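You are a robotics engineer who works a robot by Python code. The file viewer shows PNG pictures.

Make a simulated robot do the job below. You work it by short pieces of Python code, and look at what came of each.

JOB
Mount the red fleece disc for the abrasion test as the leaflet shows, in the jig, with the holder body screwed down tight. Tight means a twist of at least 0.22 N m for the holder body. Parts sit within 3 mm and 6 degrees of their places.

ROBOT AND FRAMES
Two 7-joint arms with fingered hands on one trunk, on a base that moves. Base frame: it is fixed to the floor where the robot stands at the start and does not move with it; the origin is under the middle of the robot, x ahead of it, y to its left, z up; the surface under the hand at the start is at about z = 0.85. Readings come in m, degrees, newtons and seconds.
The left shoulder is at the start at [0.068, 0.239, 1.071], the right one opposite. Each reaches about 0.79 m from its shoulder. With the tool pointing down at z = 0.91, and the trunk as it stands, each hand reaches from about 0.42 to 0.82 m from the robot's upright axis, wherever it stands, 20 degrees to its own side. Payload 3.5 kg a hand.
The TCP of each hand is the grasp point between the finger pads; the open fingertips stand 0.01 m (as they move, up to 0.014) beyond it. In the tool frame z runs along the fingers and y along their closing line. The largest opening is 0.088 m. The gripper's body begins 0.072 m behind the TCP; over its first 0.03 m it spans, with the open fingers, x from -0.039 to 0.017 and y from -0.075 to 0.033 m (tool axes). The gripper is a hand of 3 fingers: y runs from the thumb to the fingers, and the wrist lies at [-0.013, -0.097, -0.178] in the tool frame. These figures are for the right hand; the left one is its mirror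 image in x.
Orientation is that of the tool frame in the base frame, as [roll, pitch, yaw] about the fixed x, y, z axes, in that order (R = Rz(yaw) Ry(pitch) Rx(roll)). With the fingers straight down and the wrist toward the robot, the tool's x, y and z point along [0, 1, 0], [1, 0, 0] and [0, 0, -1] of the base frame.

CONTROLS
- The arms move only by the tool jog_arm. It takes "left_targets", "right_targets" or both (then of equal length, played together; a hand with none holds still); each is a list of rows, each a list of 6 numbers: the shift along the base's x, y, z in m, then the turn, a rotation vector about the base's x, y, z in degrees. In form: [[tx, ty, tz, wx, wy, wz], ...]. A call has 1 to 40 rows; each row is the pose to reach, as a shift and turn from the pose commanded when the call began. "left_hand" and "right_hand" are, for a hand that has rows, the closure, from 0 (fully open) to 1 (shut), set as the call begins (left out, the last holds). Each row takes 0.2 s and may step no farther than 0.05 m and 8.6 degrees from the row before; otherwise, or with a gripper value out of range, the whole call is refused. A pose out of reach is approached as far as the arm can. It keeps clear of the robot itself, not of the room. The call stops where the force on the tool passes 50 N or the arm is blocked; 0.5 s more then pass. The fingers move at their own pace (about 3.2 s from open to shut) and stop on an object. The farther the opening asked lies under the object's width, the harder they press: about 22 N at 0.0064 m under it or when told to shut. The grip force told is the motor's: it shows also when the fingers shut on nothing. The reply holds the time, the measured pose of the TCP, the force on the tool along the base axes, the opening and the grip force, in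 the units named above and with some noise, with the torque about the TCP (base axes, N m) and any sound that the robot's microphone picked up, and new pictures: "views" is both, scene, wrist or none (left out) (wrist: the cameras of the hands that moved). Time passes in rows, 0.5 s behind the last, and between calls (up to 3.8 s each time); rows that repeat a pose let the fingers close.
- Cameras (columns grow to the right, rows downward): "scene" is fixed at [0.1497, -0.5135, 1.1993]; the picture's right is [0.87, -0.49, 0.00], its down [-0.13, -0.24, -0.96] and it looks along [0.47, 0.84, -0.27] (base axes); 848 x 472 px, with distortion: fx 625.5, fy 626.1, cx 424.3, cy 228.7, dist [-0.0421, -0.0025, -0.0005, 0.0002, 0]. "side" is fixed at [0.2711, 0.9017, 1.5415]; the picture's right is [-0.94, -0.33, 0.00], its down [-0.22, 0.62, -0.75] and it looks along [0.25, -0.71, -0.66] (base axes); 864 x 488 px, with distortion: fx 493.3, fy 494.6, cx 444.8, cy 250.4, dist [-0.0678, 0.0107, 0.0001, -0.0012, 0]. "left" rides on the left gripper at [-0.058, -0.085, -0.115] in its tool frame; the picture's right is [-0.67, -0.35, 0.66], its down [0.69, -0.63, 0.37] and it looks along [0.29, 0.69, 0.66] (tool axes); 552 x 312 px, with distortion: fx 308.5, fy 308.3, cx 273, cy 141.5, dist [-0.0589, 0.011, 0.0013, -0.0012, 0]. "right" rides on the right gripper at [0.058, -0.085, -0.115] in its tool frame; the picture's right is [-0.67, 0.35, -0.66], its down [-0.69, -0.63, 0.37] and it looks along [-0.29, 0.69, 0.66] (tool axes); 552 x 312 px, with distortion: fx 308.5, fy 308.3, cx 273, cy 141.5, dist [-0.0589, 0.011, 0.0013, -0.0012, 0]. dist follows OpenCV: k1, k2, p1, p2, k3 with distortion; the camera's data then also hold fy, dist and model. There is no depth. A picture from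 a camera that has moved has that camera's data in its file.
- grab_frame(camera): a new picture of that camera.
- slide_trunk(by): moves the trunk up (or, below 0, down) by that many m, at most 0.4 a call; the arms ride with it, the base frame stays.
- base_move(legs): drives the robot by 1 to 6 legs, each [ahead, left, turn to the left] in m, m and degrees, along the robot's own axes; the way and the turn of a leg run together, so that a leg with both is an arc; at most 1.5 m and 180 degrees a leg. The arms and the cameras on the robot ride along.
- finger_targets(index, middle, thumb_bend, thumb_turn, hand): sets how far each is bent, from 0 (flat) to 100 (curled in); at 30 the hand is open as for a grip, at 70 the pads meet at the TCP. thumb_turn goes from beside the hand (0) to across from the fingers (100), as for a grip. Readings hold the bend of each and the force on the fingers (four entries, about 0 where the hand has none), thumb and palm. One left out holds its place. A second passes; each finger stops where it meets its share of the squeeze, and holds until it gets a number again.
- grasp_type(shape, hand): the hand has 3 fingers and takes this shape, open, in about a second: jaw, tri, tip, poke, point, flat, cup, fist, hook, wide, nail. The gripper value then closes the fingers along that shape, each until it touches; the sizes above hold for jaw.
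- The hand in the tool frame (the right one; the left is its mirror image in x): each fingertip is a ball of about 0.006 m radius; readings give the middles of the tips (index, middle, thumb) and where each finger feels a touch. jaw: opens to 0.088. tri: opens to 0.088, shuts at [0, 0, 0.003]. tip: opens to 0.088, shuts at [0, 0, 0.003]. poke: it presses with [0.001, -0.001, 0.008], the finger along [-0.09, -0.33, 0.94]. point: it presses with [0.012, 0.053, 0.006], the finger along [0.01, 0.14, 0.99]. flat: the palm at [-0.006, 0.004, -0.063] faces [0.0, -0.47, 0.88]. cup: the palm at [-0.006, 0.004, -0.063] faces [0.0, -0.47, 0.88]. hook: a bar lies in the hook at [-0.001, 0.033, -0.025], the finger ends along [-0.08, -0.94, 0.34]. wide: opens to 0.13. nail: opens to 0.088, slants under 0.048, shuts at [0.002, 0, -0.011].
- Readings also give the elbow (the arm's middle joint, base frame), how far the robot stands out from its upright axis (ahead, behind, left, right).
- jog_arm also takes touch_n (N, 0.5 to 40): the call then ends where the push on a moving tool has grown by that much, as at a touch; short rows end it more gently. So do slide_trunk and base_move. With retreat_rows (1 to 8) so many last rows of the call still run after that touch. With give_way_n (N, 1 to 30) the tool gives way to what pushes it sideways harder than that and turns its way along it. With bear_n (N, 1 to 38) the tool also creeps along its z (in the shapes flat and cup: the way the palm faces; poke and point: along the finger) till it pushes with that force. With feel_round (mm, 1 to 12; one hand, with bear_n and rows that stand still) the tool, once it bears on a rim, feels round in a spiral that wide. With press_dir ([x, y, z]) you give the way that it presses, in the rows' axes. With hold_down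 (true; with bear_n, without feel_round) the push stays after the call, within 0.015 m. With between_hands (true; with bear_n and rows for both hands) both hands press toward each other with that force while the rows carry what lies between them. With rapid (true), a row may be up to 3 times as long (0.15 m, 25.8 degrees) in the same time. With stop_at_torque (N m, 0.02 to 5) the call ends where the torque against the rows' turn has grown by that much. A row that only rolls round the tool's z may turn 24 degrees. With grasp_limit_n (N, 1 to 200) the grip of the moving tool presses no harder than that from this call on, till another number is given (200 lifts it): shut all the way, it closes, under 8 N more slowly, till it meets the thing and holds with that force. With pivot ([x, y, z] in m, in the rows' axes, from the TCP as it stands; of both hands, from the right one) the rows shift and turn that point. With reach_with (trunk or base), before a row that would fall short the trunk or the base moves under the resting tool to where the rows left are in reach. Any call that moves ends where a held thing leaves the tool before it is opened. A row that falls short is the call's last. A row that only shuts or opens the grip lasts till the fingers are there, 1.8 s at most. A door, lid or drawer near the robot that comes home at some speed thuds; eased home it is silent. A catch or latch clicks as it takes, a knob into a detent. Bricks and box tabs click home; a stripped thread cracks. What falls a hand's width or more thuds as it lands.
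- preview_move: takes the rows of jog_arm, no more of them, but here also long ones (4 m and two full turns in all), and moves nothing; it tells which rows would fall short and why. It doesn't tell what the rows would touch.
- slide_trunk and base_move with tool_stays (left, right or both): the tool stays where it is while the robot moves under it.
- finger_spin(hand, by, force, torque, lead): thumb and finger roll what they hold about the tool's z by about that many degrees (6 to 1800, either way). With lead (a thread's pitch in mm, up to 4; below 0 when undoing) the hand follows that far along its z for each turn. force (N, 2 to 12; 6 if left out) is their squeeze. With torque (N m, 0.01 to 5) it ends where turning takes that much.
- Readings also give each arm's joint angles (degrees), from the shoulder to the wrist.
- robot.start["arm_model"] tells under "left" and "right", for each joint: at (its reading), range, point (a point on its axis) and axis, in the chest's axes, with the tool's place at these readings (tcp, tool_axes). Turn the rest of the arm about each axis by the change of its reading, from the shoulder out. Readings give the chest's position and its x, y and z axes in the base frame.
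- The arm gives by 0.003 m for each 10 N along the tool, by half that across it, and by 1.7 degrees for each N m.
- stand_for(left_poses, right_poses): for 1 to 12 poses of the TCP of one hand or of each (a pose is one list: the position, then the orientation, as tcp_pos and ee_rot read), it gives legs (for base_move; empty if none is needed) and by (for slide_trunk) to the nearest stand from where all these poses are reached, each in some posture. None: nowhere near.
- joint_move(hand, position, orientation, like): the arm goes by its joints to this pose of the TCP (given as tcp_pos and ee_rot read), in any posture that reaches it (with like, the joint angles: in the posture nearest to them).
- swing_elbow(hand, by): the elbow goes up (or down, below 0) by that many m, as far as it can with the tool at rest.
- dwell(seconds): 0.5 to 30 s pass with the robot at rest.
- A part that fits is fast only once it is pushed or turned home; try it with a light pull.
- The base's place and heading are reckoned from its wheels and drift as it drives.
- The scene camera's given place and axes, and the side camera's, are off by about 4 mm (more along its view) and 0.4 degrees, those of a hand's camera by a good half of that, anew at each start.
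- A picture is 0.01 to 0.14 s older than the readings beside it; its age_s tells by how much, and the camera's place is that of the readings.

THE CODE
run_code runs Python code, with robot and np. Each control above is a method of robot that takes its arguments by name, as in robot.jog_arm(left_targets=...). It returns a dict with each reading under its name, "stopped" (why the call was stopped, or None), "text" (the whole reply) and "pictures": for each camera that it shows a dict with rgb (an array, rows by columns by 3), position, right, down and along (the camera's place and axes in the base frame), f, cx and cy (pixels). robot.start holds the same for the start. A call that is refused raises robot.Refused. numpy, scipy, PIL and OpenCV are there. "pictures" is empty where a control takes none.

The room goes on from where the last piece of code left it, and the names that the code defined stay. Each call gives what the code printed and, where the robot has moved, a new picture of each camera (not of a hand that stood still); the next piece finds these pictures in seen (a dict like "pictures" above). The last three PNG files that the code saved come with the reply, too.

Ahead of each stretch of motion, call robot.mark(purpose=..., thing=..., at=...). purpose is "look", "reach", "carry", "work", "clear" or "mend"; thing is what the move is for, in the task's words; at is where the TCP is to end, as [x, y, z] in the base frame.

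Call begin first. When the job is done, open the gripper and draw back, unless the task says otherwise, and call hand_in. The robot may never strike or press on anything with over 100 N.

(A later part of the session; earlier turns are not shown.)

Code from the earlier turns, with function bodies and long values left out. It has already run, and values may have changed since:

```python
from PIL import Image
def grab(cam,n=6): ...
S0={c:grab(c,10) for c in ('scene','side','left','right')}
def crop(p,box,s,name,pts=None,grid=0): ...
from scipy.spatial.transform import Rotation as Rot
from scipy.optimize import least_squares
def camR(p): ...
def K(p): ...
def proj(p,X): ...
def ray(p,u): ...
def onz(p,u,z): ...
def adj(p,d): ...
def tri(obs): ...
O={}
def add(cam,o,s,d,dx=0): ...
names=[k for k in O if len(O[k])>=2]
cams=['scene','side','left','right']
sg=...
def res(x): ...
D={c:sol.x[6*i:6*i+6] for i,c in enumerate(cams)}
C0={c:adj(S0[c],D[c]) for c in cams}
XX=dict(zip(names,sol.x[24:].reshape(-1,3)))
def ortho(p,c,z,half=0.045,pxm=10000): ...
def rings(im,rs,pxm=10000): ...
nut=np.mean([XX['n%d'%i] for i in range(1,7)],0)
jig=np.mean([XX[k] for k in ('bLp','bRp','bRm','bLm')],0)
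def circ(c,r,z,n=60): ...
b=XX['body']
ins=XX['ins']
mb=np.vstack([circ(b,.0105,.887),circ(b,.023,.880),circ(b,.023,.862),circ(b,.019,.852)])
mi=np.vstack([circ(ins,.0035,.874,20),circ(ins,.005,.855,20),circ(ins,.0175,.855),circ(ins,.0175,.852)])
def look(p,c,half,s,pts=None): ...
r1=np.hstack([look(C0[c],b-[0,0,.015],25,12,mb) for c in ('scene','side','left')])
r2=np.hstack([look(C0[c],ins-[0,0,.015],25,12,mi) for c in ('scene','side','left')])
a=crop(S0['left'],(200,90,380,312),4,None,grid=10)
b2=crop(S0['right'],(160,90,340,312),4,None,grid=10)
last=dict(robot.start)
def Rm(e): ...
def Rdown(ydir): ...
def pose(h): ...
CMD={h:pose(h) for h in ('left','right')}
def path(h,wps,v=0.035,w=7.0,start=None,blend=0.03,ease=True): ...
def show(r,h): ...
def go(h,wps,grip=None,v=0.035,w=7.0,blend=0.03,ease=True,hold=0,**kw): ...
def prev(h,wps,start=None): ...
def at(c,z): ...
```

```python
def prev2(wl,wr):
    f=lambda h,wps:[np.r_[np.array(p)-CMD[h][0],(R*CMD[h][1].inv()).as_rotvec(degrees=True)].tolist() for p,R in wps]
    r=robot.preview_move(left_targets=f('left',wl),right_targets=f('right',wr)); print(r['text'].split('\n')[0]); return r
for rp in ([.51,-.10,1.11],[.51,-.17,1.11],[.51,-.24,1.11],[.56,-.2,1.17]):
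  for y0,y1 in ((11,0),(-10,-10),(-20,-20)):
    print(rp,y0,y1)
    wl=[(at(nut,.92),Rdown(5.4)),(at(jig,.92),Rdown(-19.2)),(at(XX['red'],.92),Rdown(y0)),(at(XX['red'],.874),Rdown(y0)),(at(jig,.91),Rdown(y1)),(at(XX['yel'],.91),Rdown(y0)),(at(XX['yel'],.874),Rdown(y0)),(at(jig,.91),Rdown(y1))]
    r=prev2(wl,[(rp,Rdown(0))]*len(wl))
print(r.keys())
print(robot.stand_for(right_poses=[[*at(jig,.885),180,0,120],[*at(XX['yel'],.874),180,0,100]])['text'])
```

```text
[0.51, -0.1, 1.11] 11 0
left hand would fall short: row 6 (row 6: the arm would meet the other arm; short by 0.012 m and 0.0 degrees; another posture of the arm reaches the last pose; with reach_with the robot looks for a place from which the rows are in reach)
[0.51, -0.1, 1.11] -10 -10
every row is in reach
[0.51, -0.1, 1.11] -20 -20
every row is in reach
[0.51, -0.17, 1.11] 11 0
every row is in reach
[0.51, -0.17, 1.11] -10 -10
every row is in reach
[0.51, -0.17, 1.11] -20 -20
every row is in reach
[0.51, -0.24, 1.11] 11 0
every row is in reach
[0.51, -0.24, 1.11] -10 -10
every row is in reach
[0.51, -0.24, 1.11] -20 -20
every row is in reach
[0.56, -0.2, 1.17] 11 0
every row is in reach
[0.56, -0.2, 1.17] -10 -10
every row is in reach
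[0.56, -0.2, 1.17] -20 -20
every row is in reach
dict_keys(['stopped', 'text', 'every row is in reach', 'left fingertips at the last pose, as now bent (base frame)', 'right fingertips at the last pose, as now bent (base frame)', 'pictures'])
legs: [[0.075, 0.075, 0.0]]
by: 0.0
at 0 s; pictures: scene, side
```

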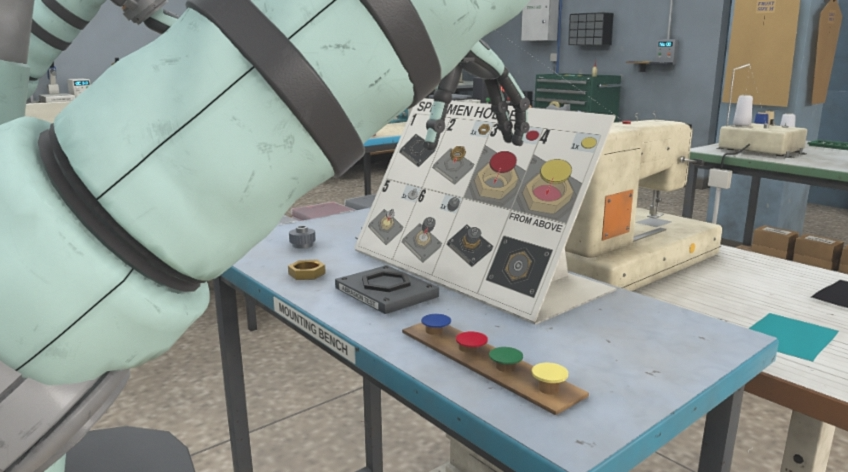

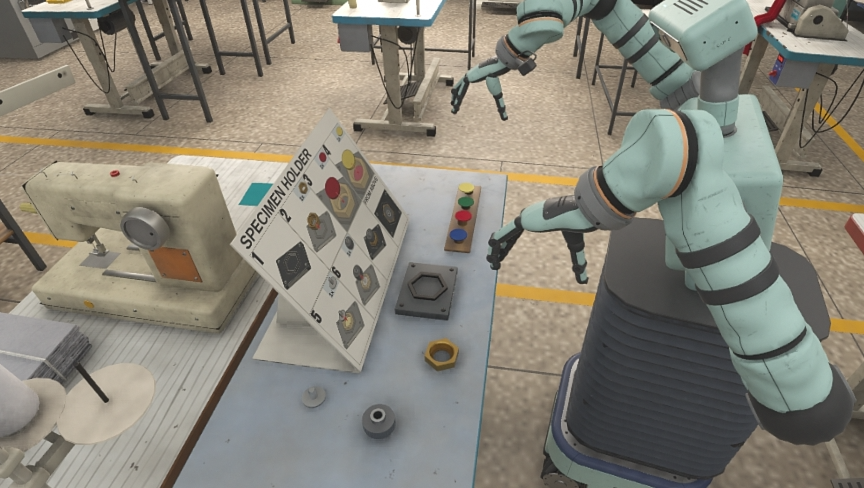

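```python
robot.mark(purpose='reach',thing='holder nut',at=at(nut,.867).tolist())
r=go('left',[(at(nut,.98)+[-.02,.005,0],Rdown(5.4)),(at(nut,.905),Rdown(5.4))],grip=0.17,v=.04)
LOG=[]
def snap(tag,cams_=('left','scene','side'),n=6):
    s={c:grab(c,n) for c in cams_}; s['tag']=tag; s['read']={k:v for k,v in last.items() if k not in('pictures','arm_model')}; s['cmd']=CMD['left']; LOG.append(s)
    p,R=pose('left')
    if 'left' in s: print('cam in tool',R.inv().apply(s['left']['position']-p),(camR(s['left'])@R.as_matrix()).round(4).tolist())
    return s
S1=snap('over nut')
p,R=np.array(robot.start['left_tcp_pos']),Rm(robot.start['left_ee_rot'])
print('start cam in tool',R.inv().apply(S0['left']['position']-p),(camR(S0['left'])@R.as_matrix()).round(4).tolist())
```

```text
t 3.1 stopped None
   tcp_pos [0.4475, 0.4218, 0.9084]
   ee_rot [179.7, 0.0, 95.5]
   wrist_force [0.3, 1.1, 0.9]
   wrist_torque [-0.01, 0.05, 0.01]
   width 0.0736
   finger_force 0.1
   bend [37.0, 36.0, 37.0, 98.0]
   finger forces [0.1, 0.0, 0.0, 0.1, 0.0, 0.0]
   fingertips [[-0.005, 0.0418, 0.0038], [0.0097, 0.0428, 0.0035], [0.0001, -0.0434, 0.0029]]
   joint angles [-36.4, 98.6, 46.0, 122.8, 88.3, -61.4, 62.1]
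   elbow [0.0841, 0.5391, 1.1262]
   ["left joints allow a turn about the tool's z of: [60.0, -100.0]", 'chest position: [0.0448, 0.0024, 1.0717]']
cam in tool [-0.0584 -0.085  -0.1144] [[-0.6701, -0.3493, 0.6549], [0.6849, -0.6311, 0.3642], [0.2861, 0.6926, 0.6621]]
start cam in tool [-0.0556 -0.0852 -0.1152] [[-0.6714, -0.3484, 0.654], [0.6844, -0.6301, 0.3669], [0.2842, 0.694, 0.6615]]
at 3 s; pictures: scene, left, side
```

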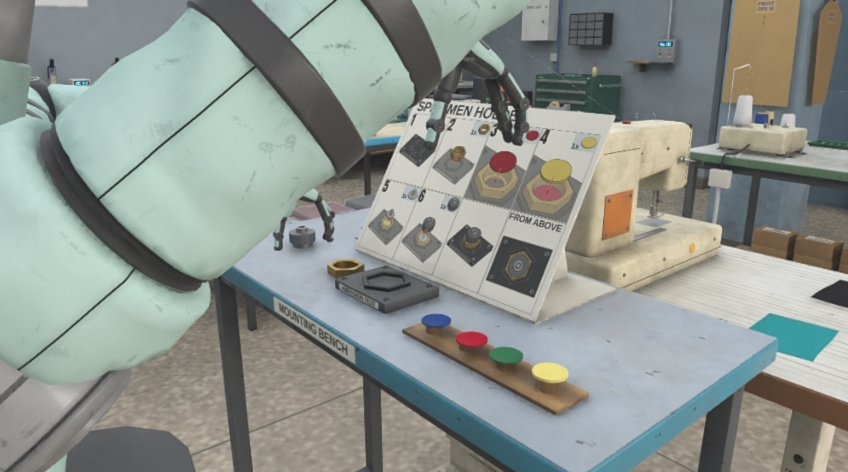

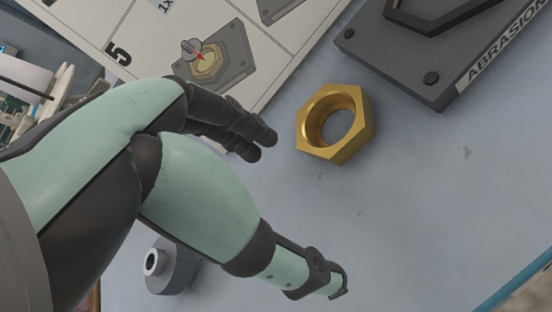

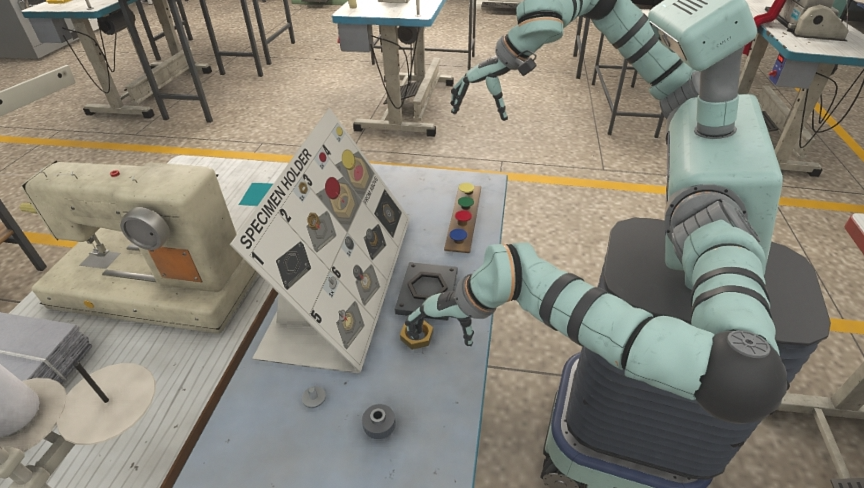

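```python
d=[np.clip(np.abs(S1[c]['rgb']-S0[c]['rgb'])*4,0,255).astype(np.uint8)[:472,:848] for c in ('scene','side')]
Image.fromarray(np.vstack(d)).save('a.png')
crop(S1['left'],(220,0,500,190),6,'b.png',grid=10)
a=crop(S1['scene'],(265,185,375,290),9,None,grid=10); b2=crop(S1['side'],(390,280,490,385),9,None,grid=10)
Image.fromarray(np.hstack([a,b2])).save('c.png')
print(S1['left']['position'],seen['left']['position'])
```

```text
[0.3679 0.3555 1.0224] [0.3679 0.3555 1.0224]
at 3 s; pictures: a.png, b.png, c.png
```

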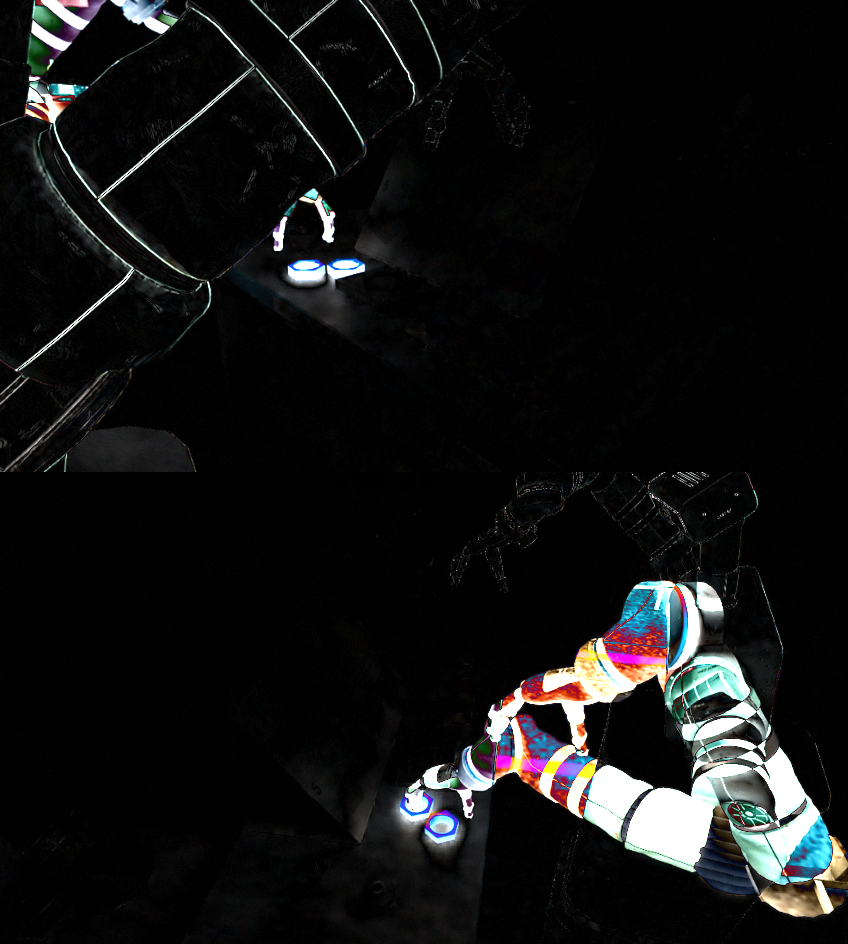

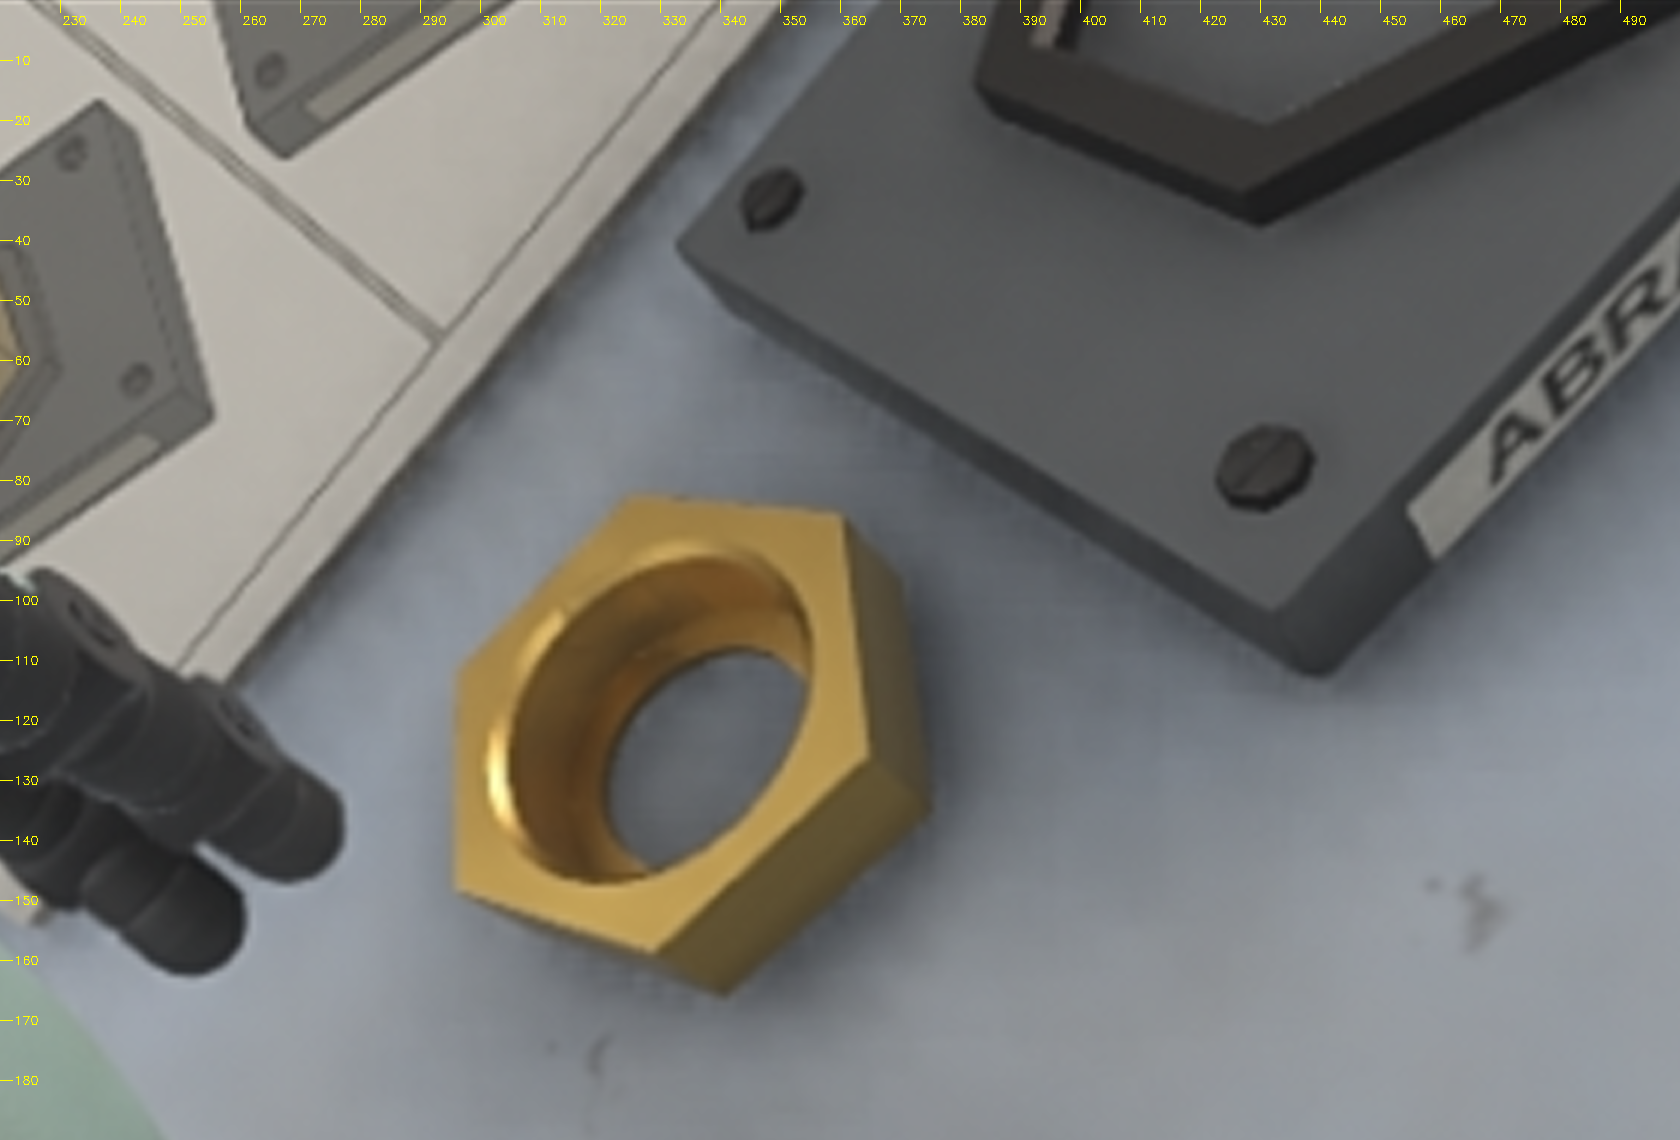

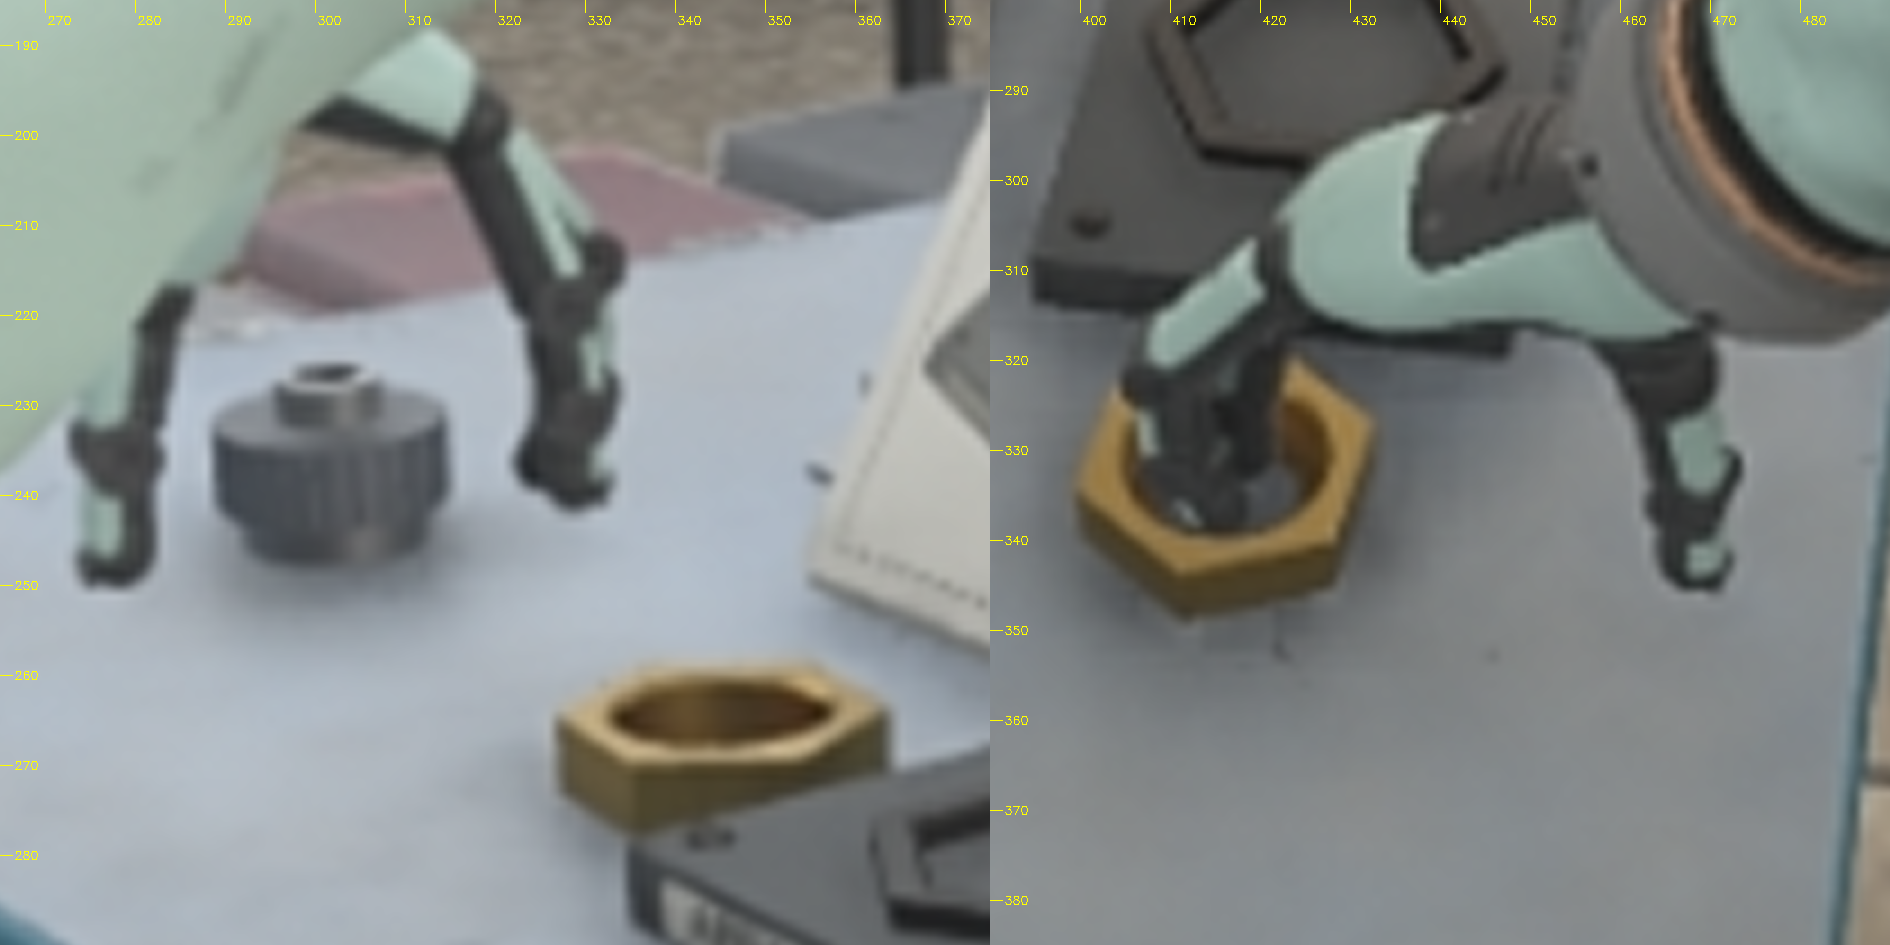

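```python
CT=np.array([-0.058,-0.085,-0.115]); 
_M=np.array([[-0.6707,-0.3488,0.6545],[0.6846,-0.6306,0.3655],[0.2852,0.6933,0.6618]]); u_,_,v_=np.linalg.svd(_M); RCT=u_@v_
def toolpose(p):
    R=camR(p).T@RCT; return p['position']-R@CT,R
def hadj(p,d):
    t,R=toolpose(p); return adj(p,np.r_[R@d[:3],R@d[3:]])
V={'scene':('scene',S0['scene']),'side':('side',S0['side']),'left':('left',S0['left']),'right':('right',S0['right']),'L1':('left',S1['left'])}
add('L1',(220,0),6,dict(bLp=(771,199),bRp=(1264,467),cLp=(675,244),cRp=(1275,612),dRp=(1322,683),hRp=(1240,193),hLp=(973,85),sp2=(1480,908),
    m1=(631,494),m2=(843,514),m3=(869,755),m4=(655,954),m5=(454,888),m6=(455,673),m4b=(724,999),m3b=(934,812)))
add('scene',(265,185),9,dict(m4=(557,719),m3=(633,765),m2=(803,761),m1=(889,710),m6=(812,661),m5=(645,665)))
add('side',(390,280),9,dict(m2=(1295,355),m3=(1377,420),m4=(1338,537),m5=(1181,576),m6=(1076,487),m4b=(1334,585)),dx=990)
O['body']['L1']=(150.2,262.0)
TIPS=[('left',[-.005,.049,.002],(200+251/4,90+157/4)),('left',[.009,.05,.003],(200+192/4,90+223/4)),
      ('L1',[-.005,.0422,.0033],(220+288/6,825/6)),('L1',[.009,.0428,.0038],(220+191/6,920/6))]
WT=[('scene','L1',[0,-.0432,.0029],(265+119/9,185+555/9)),('scene','L1',[-.005,.0422,.0033],(265+576/9,185+482/9)),
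    ('side','L1',[0,-.0432,.0029],(390+(1693-990)/9,280+558/9)),('side','L1',[.009,.0428,.0038],(390+(1215-990)/9,280+502/9))]
PL=[('sp1','sp2','sp3','sp5','dRp','n4b','m4b','m3b'),('bLp','bRp','bRm','bLm'),('cRp','cRm','cLm','cLp'),tuple('n%d'%i for i in range(1,7))+tuple('m%d'%i for i in range(1,7)),('hRp','hR','hRm','hLm','hL','hLp'),('blue','red','green'),('rk1','rk2','rk3')]
def cal(cam,p,D_=None):
    D_=D_ or D
    return hadj(p,D_[cam]) if cam=='left' else adj(p,D_[cam])
def bundle(verbose=True):
    global D,XX,names
    names=[k for k in O if len(O[k])>=2 and k!='sp4']; ix={k:i for i,k in enumerate(names)}
    X0=np.array([tri([(cal(*V[c]),u) for c,u in O[k].items()]) for k in names])
    ob={v:([ix[k] for k in names if v in O[k]],np.array([O[k][v] for k in names if v in O[k]])) for v in V}
    def res(x,parts=False):
        D_={c:x[6*i:6*i+6] for i,c in enumerate(cams)}; X=x[24:].reshape(-1,3); r={}
        C={v:cal(*V[v],D_) for v in V}
        for v in V:
            if len(ob[v][0]): r[v]=((proj(C[v],X[ob[v][0]])-ob[v][1])/0.35).ravel()
        r['tips']=np.ravel([(proj(C[v],toolpose(V[v][1])[0]+toolpose(V[v][1])[1]@t)[0]-u)/1.0 for v,t,u in TIPS])
        r['wt']=np.ravel([(proj(C[c],toolpose(V[v][1])[0]+toolpose(V[v][1])[1]@t)[0]-u)/0.6 for c,v,t,u in WT])
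        r['prior']=np.ravel([D_[c]/sg[c] for c in cams])
        r['pl']=np.concatenate([(X[[ix[k] for k in g],2]-X[[ix[k] for k in g],2].mean())/0.0002 for g in PL])
        return r if parts else np.concatenate(list(r.values()))
    s=least_squares(res,np.r_[np.ravel([D[c] for c in cams]),X0.ravel()],loss='soft_l1',x_scale=0.001,max_nfev=40)
    D={c:s.x[6*i:6*i+6] for i,c in enumerate(cams)}; XX=dict(zip(names,s.x[24:].reshape(-1,3)))
    for c in cams: print(c,D[c][:3],np.degrees(D[c][3:]))
    rr=res(s.x,True)
    for k,v in rr.items(): print(k,'rms',np.sqrt(np.mean(v**2)).round(2),'max',np.abs(v).max().round(1))
    print(rr['tips'],rr['wt'])
    for g in PL: print(g[0],np.mean([XX[k] for k in g],0))
bundle()
nut=np.mean([XX['m%d'%i] for i in range(1,7)],0); jig=np.mean([XX[k] for k in ('bLp','bRp','bRm','bLm')],0)
print(nut,jig,np.array([ (np.degrees(np.arctan2(*(XX['m%d'%i]-nut)[1::-1]))%60,np.linalg.norm(XX['m%d'%i]-nut)) for i in range(1,7)]))
for k in ('red','yel','body','ins'): print(k,XX[k])
print(toolpose(S0['left'])[0],toolpose(S1['left'])[0],Rot.from_matrix(toolpose(S0['left'])[1]).as_euler('xyz',degrees=True),Rot.from_matrix(toolpose(S1['left'])[1]).as_euler('xyz',degrees=True))
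```

```text
Traceback (most recent call last):
  File "code12", line 44, in <module>
    bundle()
    ~~~~~~^^
  File "code12", line 37, in bundle
    s=least_squares(res,np.r_[np.ravel([D[c] for c in cams]),X0.ravel()],loss='soft_l1',x_scale=0.001,max_nfev=40)
  File "code12", line 35, in res
    r['pl']=np.concatenate([(X[[ix[k] for k in g],2]-X[[ix[k] for k in g],2].mean())/0.0002 for g in PL])
                                ~~^^^
KeyError: 'm3b'
at 3 s; pictures: none, as the robot has not moved
```

```python
PL[0]=('sp1','sp2','sp3','sp5','dRp','n4b','m4b')
bundle()
nut=np.mean([XX['m%d'%i] for i in range(1,7)],0); jig=np.mean([XX[k] for k in ('bLp','bRp','bRm','bLm')],0)
print(nut,jig,np.array([ (np.degrees(np.arctan2(*(XX['m%d'%i]-nut)[1::-1]))%60,np.linalg.norm(XX['m%d'%i]-nut)) for i in range(1,7)]))
for k in ('red','yel','body','ins'): print(k,XX[k])
print(toolpose(S0['left'])[0],toolpose(S1['left'])[0],Rot.from_matrix(toolpose(S0['left'])[1]).as_euler('xyz',degrees=True),Rot.from_matrix(toolpose(S1['left'])[1]).as_euler('xyz',degrees=True))
```

```text
scene [-0.0006  0.0029  0.0041] [-0.1505  0.0644 -0.0684]
side [ 0.0001  0.0035 -0.0001] [-0.1218 -0.1114  0.1238]
left [ 0.0009 -0.      0.0019] [ 0.0141 -0.0641 -0.1313]
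right [ 0.0002 -0.0006 -0.0002] [-0.0795  0.0177  0.0113]
scene rms 0.77 max 3.3
side rms 1.09 max 7.5
left rms 0.87 max 3.9
right rms 0.21 max 0.5
L1 rms 0.39 max 1.3
tips rms 0.38 max 0.5
wt rms 0.62 max 1.3
prior rms 0.55 max 1.4
pl rms 0.2 max 0.5
[-0.4445  0.4826 -0.2321 -0.5485 -0.4202  0.1543  0.3727  0.0389] [ 0.736   0.3299  0.2636  0.1879  0.1356 -0.223   1.2749  0.8161]
sp1 [0.4995 0.3054 0.851 ]
bLp [0.5271 0.2869 0.8671]
cRp [0.5268 0.2868 0.8657]
n1 [0.4777 0.4079 0.866 ]
hRp [0.527  0.2867 0.8717]
blue [0.5296 0.0602 0.872 ]
rk1 [0.5181 0.0714 0.8552]
[0.5062 0.3941 0.866 ] [0.5271 0.2869 0.8671] [[35.2047  0.0301]
 [34.8605  0.0302]
 [35.3554  0.0301]
 [35.8544  0.0301]
 [34.9181  0.0302]
 [35.5887  0.0303]]
red [0.5292 0.0559 0.872 ]
yel [ 0.5573 -0.0536  0.8731]
body [0.4935 0.5764 0.8858]
ins [0.6151 0.5656 0.8727]
[0.3088 0.4698 1.1459] [0.4474 0.4216 0.9078] [179.9481   0.0687  89.8825] [179.7517  -0.0612  95.5116]
at 3 s; pictures: none, as the robot has not moved
```

```python
CMD['left']=(CMD['left'][0]+[-.0001,.0022,.0002],CMD['left'][1])
robot.mark(purpose='reach',thing='holder nut',at=at(nut,.867).tolist())
Rn=Rdown(5.3); gp=at(nut,.867)-Rn.apply([.001,0,0])
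r=go('left',[(gp+[0,0,.03],Rn),(gp,Rn)],v=.02,blend=.015)
def where(s):
    t,R=toolpose(s['left']); print('true',t,Rot.from_matrix(R).as_euler('xyz',degrees=True),'err mm',((t-CMD['left'][0])*1000).round(1)); return t,R
S2=snap('at nut'); where(S2)
def hexa(c,r,a0,z,n=8):
    v=np.array([[c[0]+r*np.cos(np.radians(a0+60*i)),c[1]+r*np.sin(np.radians(a0+60*i)),z] for i in range(7)])
    return np.vstack([np.linspace(v[i],v[i+1],n,endpoint=False) for i in range(6)])
L=cal('left',S2['left'])
crop(L,(200,80,420,312),5,'a.png',proj(L,np.vstack([hexa(nut,.03,35.3,.866),hexa(nut,.03,35.3,.851),circ(nut,.0215,.866),circ(nut,.0198,.8645)])),grid=10)
```

```text
t 5.0 stopped None
   tcp_pos [0.5063, 0.3905, 0.8693]
   ee_rot [180.0, 0.0, 95.2]
   wrist_force [1.3, 0.1, 0.5]
   wrist_torque [-0.03, 0.01, 0.02]
   width 0.0736
   finger_force 0.0
   bend [37.0, 36.0, 37.0, 98.0]
   finger forces [0.0, 0.0, 0.1, 0.1, 0.1, 0.0]
   fingertips [[-0.005, 0.0418, 0.0038], [0.0097, 0.0428, 0.0035], [0.0001, -0.0434, 0.0029]]
   joint angles [-41.4, 120.9, 36.8, 113.4, 78.0, -40.9, 73.0]
   elbow [0.1707, 0.4999, 1.1851]
   ["left joints allow a turn about the tool's z of: [10.0, -90.0]", 'chest position: [0.0436, 0.0002, 1.0714]']
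cam in tool [-0.0568 -0.0856 -0.1131] [[-0.6706, -0.3505, 0.6538], [0.686, -0.6285, 0.3666], [0.2824, 0.6943, 0.6619]]
true [0.5058 0.3913 0.8674] [179.9794   0.0717  95.0363] err mm [-0.4 -1.8  0.4]
at 5 s; pictures: scene, left, side, a.png
```

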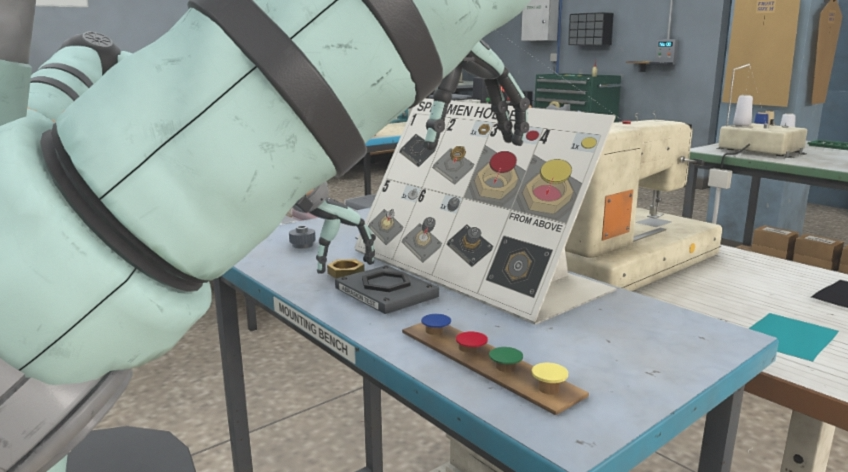

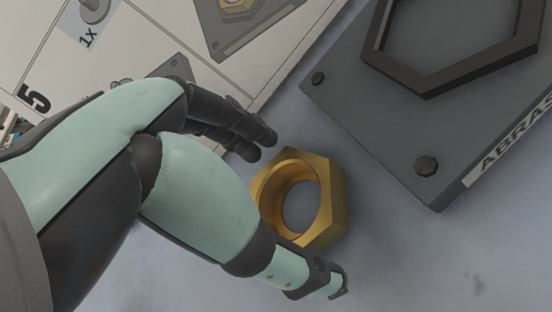

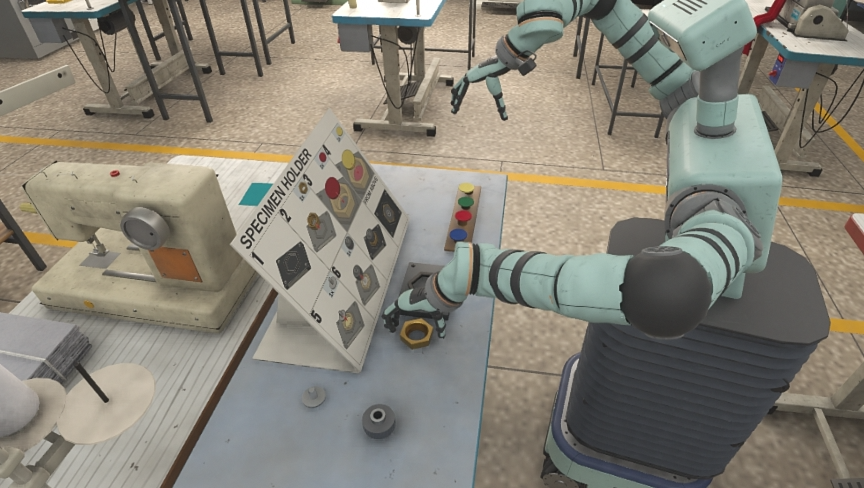

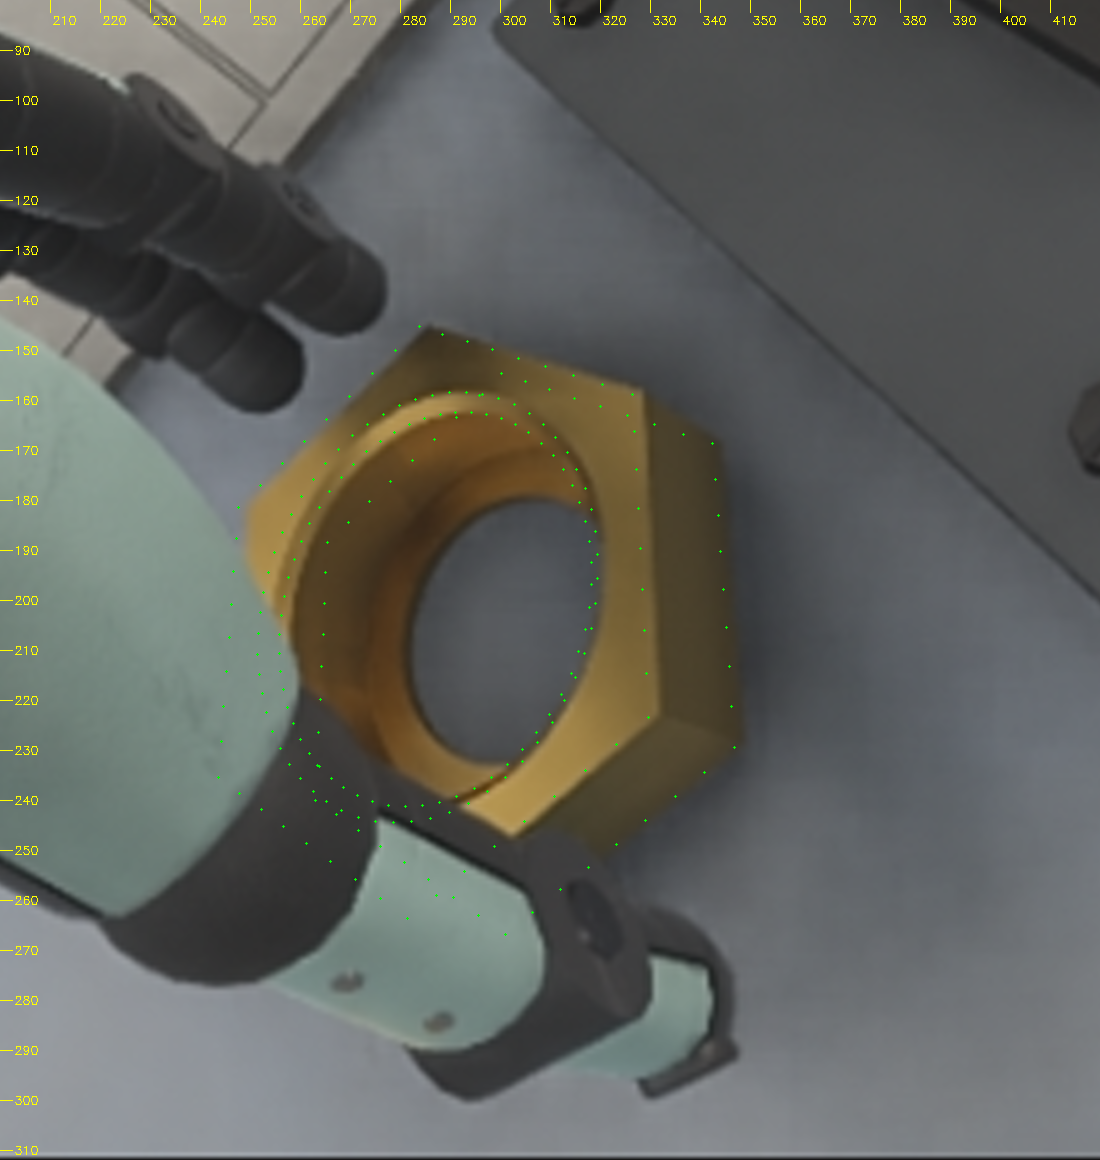

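```python
crop(L,(280,0,552,230),6,'a.png',proj(L,np.array([XX[k] for k in ('bLp','bRp','cLp','cRp','dRp','hRp','hLp','hR')])),grid=10)
for yd in (-19.2,40.8):
    prev('left',[(at(nut,.90),Rn),(at(jig,.90),Rdown(yd)),(at(jig,.882),Rdown(yd))])
```

```text
every row is in reach
left fingertips at the last pose, as now bent (base frame): [[0.564, 0.266, 0.88], [0.569, 0.279, 0.881], [0.485, 0.299, 0.881]]
every row is in reach
left fingertips at the last pose, as now bent (base frame): [[0.561, 0.308, 0.88], [0.552, 0.319, 0.881], [0.493, 0.256, 0.881]]
at 5 s; pictures: scene, side, a.png
```

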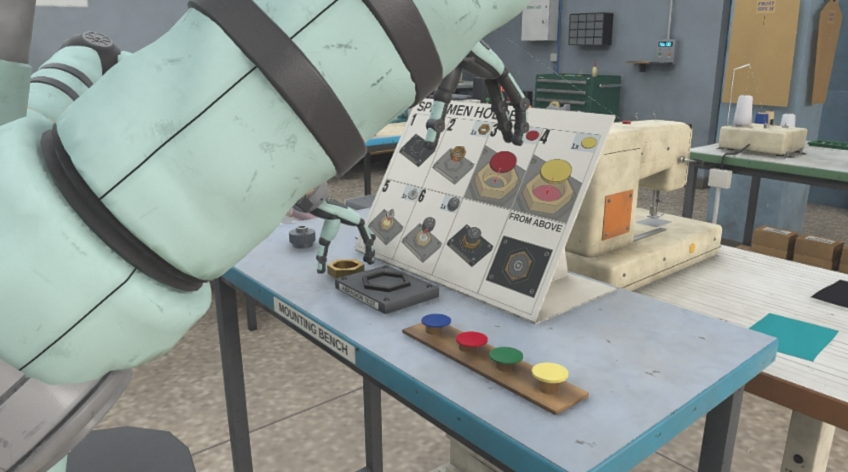

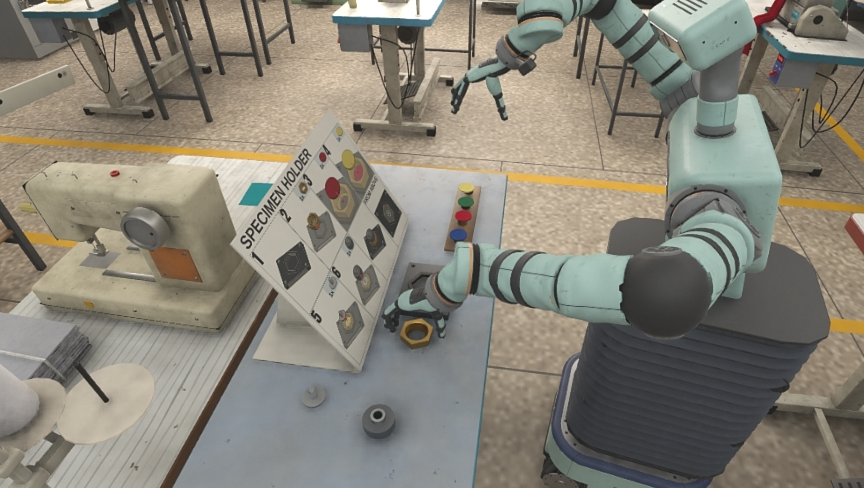

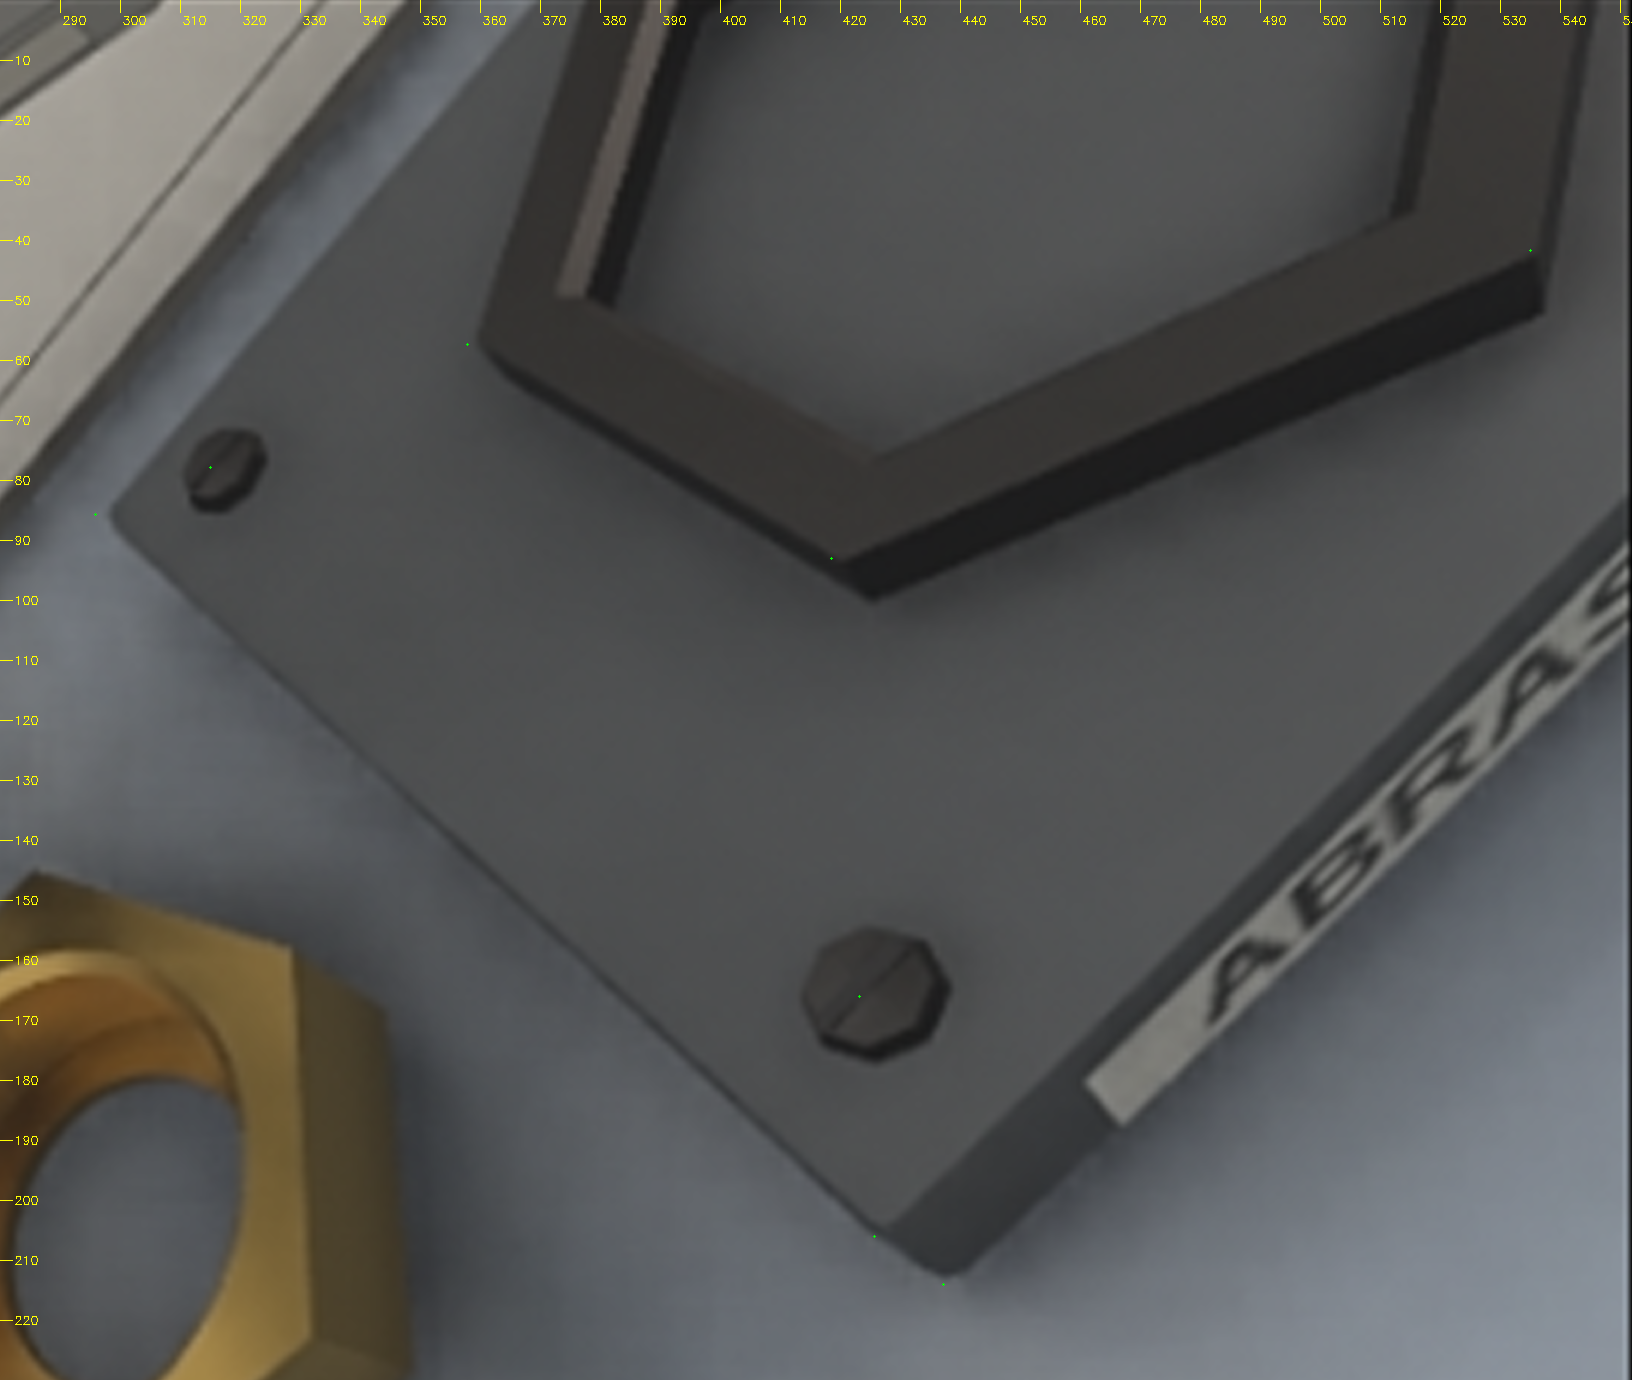

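```python
V['L2']=('left',S2['left'])
add('L2',(200,80),5,dict(m1=(427,325),m2=(643,389),m3=(660,712),m4=(512,837),m3b=(745,742)))
add('L2',(280,0),6,dict(bLp=(223,468),bRp=(873,991),cLp=(106,517),cRp=(882,1229),dRp=(948,1282),hLp=(475,341),hRp=(842,565),hR=(1538,252)))
O['sp2']['L2']=None; del O['sp2']['L2']
PL[0]=('sp1','sp2','sp3','sp5','dRp','n4b','m4b','m3b')
EV={}
def bundle():
    global D,XX,names,EV
    names=[k for k in O if len(O[k])>=2 and k!='sp4']; ix={k:i for i,k in enumerate(names)}
    X0=np.array([tri([(cal(*V[c]),u) for c,u in O[k].items()]) for k in names])
    ob={v:([ix[k] for k in names if v in O[k]],np.array([O[k][v] for k in names if v in O[k]])) for v in V}
    LV=[v for v in V if V[v][0]=='left']; n0=24+6*len(LV)
    def res(x,parts=False):
        D_={c:x[6*i:6*i+6] for i,c in enumerate(cams)}; X=x[n0:].reshape(-1,3); r={}
        E={v:x[24+6*i:30+6*i] for i,v in enumerate(LV)}
        PV={v:(adj(V[v][1],E[v]) if v in E else V[v][1]) for v in V}
        TP={v:toolpose(PV[v]) for v in LV}
        C={v:cal(V[v][0],PV[v],D_) for v in V}
        for v in V:
            if len(ob[v][0]): r[v]=((proj(C[v],X[ob[v][0]])-ob[v][1])/0.35).ravel()
        r['tips']=np.ravel([(proj(C[v],TP[v][0]+TP[v][1]@t)[0]-u)/1.0 for v,t,u in TIPS])
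        r['wt']=np.ravel([(proj(C[c],TP[v][0]+TP[v][1]@t)[0]-u)/0.6 for c,v,t,u in WT])
        r['prior']=np.ravel([D_[c]/sg[c] for c in cams])
        r['ev']=np.ravel([E[v]/([.0007]*3+[.0012]*3) for v in LV])
        r['pl']=np.concatenate([(X[[ix[k] for k in g],2]-X[[ix[k] for k in g],2].mean())/0.0002 for g in PL])
        return r if parts else np.concatenate(list(r.values()))
    s=least_squares(res,np.r_[np.ravel([D[c] for c in cams]),np.zeros(6*len(LV)),X0.ravel()],loss='soft_l1',x_scale=0.001,max_nfev=40)
    D={c:s.x[6*i:6*i+6] for i,c in enumerate(cams)}; XX=dict(zip(names,s.x[n0:].reshape(-1,3))); EV={v:s.x[24+6*i:30+6*i] for i,v in enumerate(LV)}
    for c in cams: print(c,D[c][:3],np.degrees(D[c][3:]))
    for v in LV: print(v,EV[v][:3],np.degrees(EV[v][3:]),'tcp',toolpose(adj(V[v][1],EV[v]))[0])
    rr=res(s.x,True)
    print({k:(float(np.sqrt(np.mean(v**2)).round(2)),float(np.abs(v).max().round(1))) for k,v in rr.items()})
    print(rr['tips'],rr['wt'])
    for g in PL: print(g[0],np.mean([XX[k] for k in g],0))
bundle()
nut=np.mean([XX['m%d'%i] for i in range(1,7)],0); jig=np.mean([XX[k] for k in ('bLp','bRp','bRm','bLm')],0); print(nut,jig)
t,R=toolpose(adj(S2['left'],EV['L2']))
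tips=t+np.array([[-.005,.0422,.0033],[.009,.0428,.0038],[0,-.0432,.0029]])@R.T
def ballpts(p,cs,r=.006):
    o=[]
    for c in cs:
        d=c-p['position']; d/=np.linalg.norm(d); a=np.cross(d,[0,0,1]); a/=np.linalg.norm(a); b=np.cross(d,a)
        o+=[c+r*(np.cos(t)*a+np.sin(t)*b) for t in np.linspace(0,2*np.pi,20)]
    return np.array(o)
Image.fromarray(np.hstack([look(cal(c,S2[c]),t,45,10,ballpts(cal(c,S2[c]),tips)) for c in ('scene','side')])).save('a.png')
```

```text
scene [-0.0009  0.0018  0.0035] [-0.1535  0.054  -0.0731]
side [0.0003 0.0042 0.0002] [-0.1259 -0.0801  0.1143]
left [ 0.0007 -0.      0.0015] [ 0.0944 -0.0217 -0.1427]
right [ 0.0002 -0.0011 -0.0005] [-0.1047  0.0251 -0.0018]
left [ 0.0001 -0.0002 -0.    ] [-0.0236 -0.0021  0.0158] tcp [0.3089 0.4695 1.1459]
L1 [ 0.0001 -0.0001 -0.0008] [ 0.0091 -0.0034 -0.029 ] tcp [0.4476 0.4214 0.9071]
L2 [-0.0003  0.0003  0.0006] [0.0084 0.0156 0.0181] tcp [0.5055 0.3916 0.8679]
{'scene': (0.79, 2.7), 'side': (1.16, 8.1), 'left': (0.9, 3.9), 'right': (0.21, 0.5), 'L1': (1.55, 6.2), 'L2': (10.96, 43.5), 'tips': (0.37, 0.5), 'wt': (0.61, 1.3), 'prior': (0.53, 1.4), 'ev': (0.41, 1.1), 'pl': (0.23, 0.6)}
[-0.3751  0.5091 -0.1307 -0.5492 -0.3494  0.1718  0.4789  0.0291] [ 0.7629  0.1367  0.2117  0.0362  0.0027 -0.231   1.2838  0.7638]
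sp1 [0.4974 0.314  0.8501]
bLp [0.5273 0.2864 0.8661]
cRp [0.5269 0.2865 0.8649]
n1 [0.4779 0.4076 0.865 ]
hRp [0.5272 0.2863 0.8709]
blue [0.5298 0.0595 0.8711]
rk1 [0.5183 0.0707 0.8544]
[0.5066 0.3937 0.865 ] [0.5273 0.2864 0.8661]
at 5 s; pictures: a.png
```

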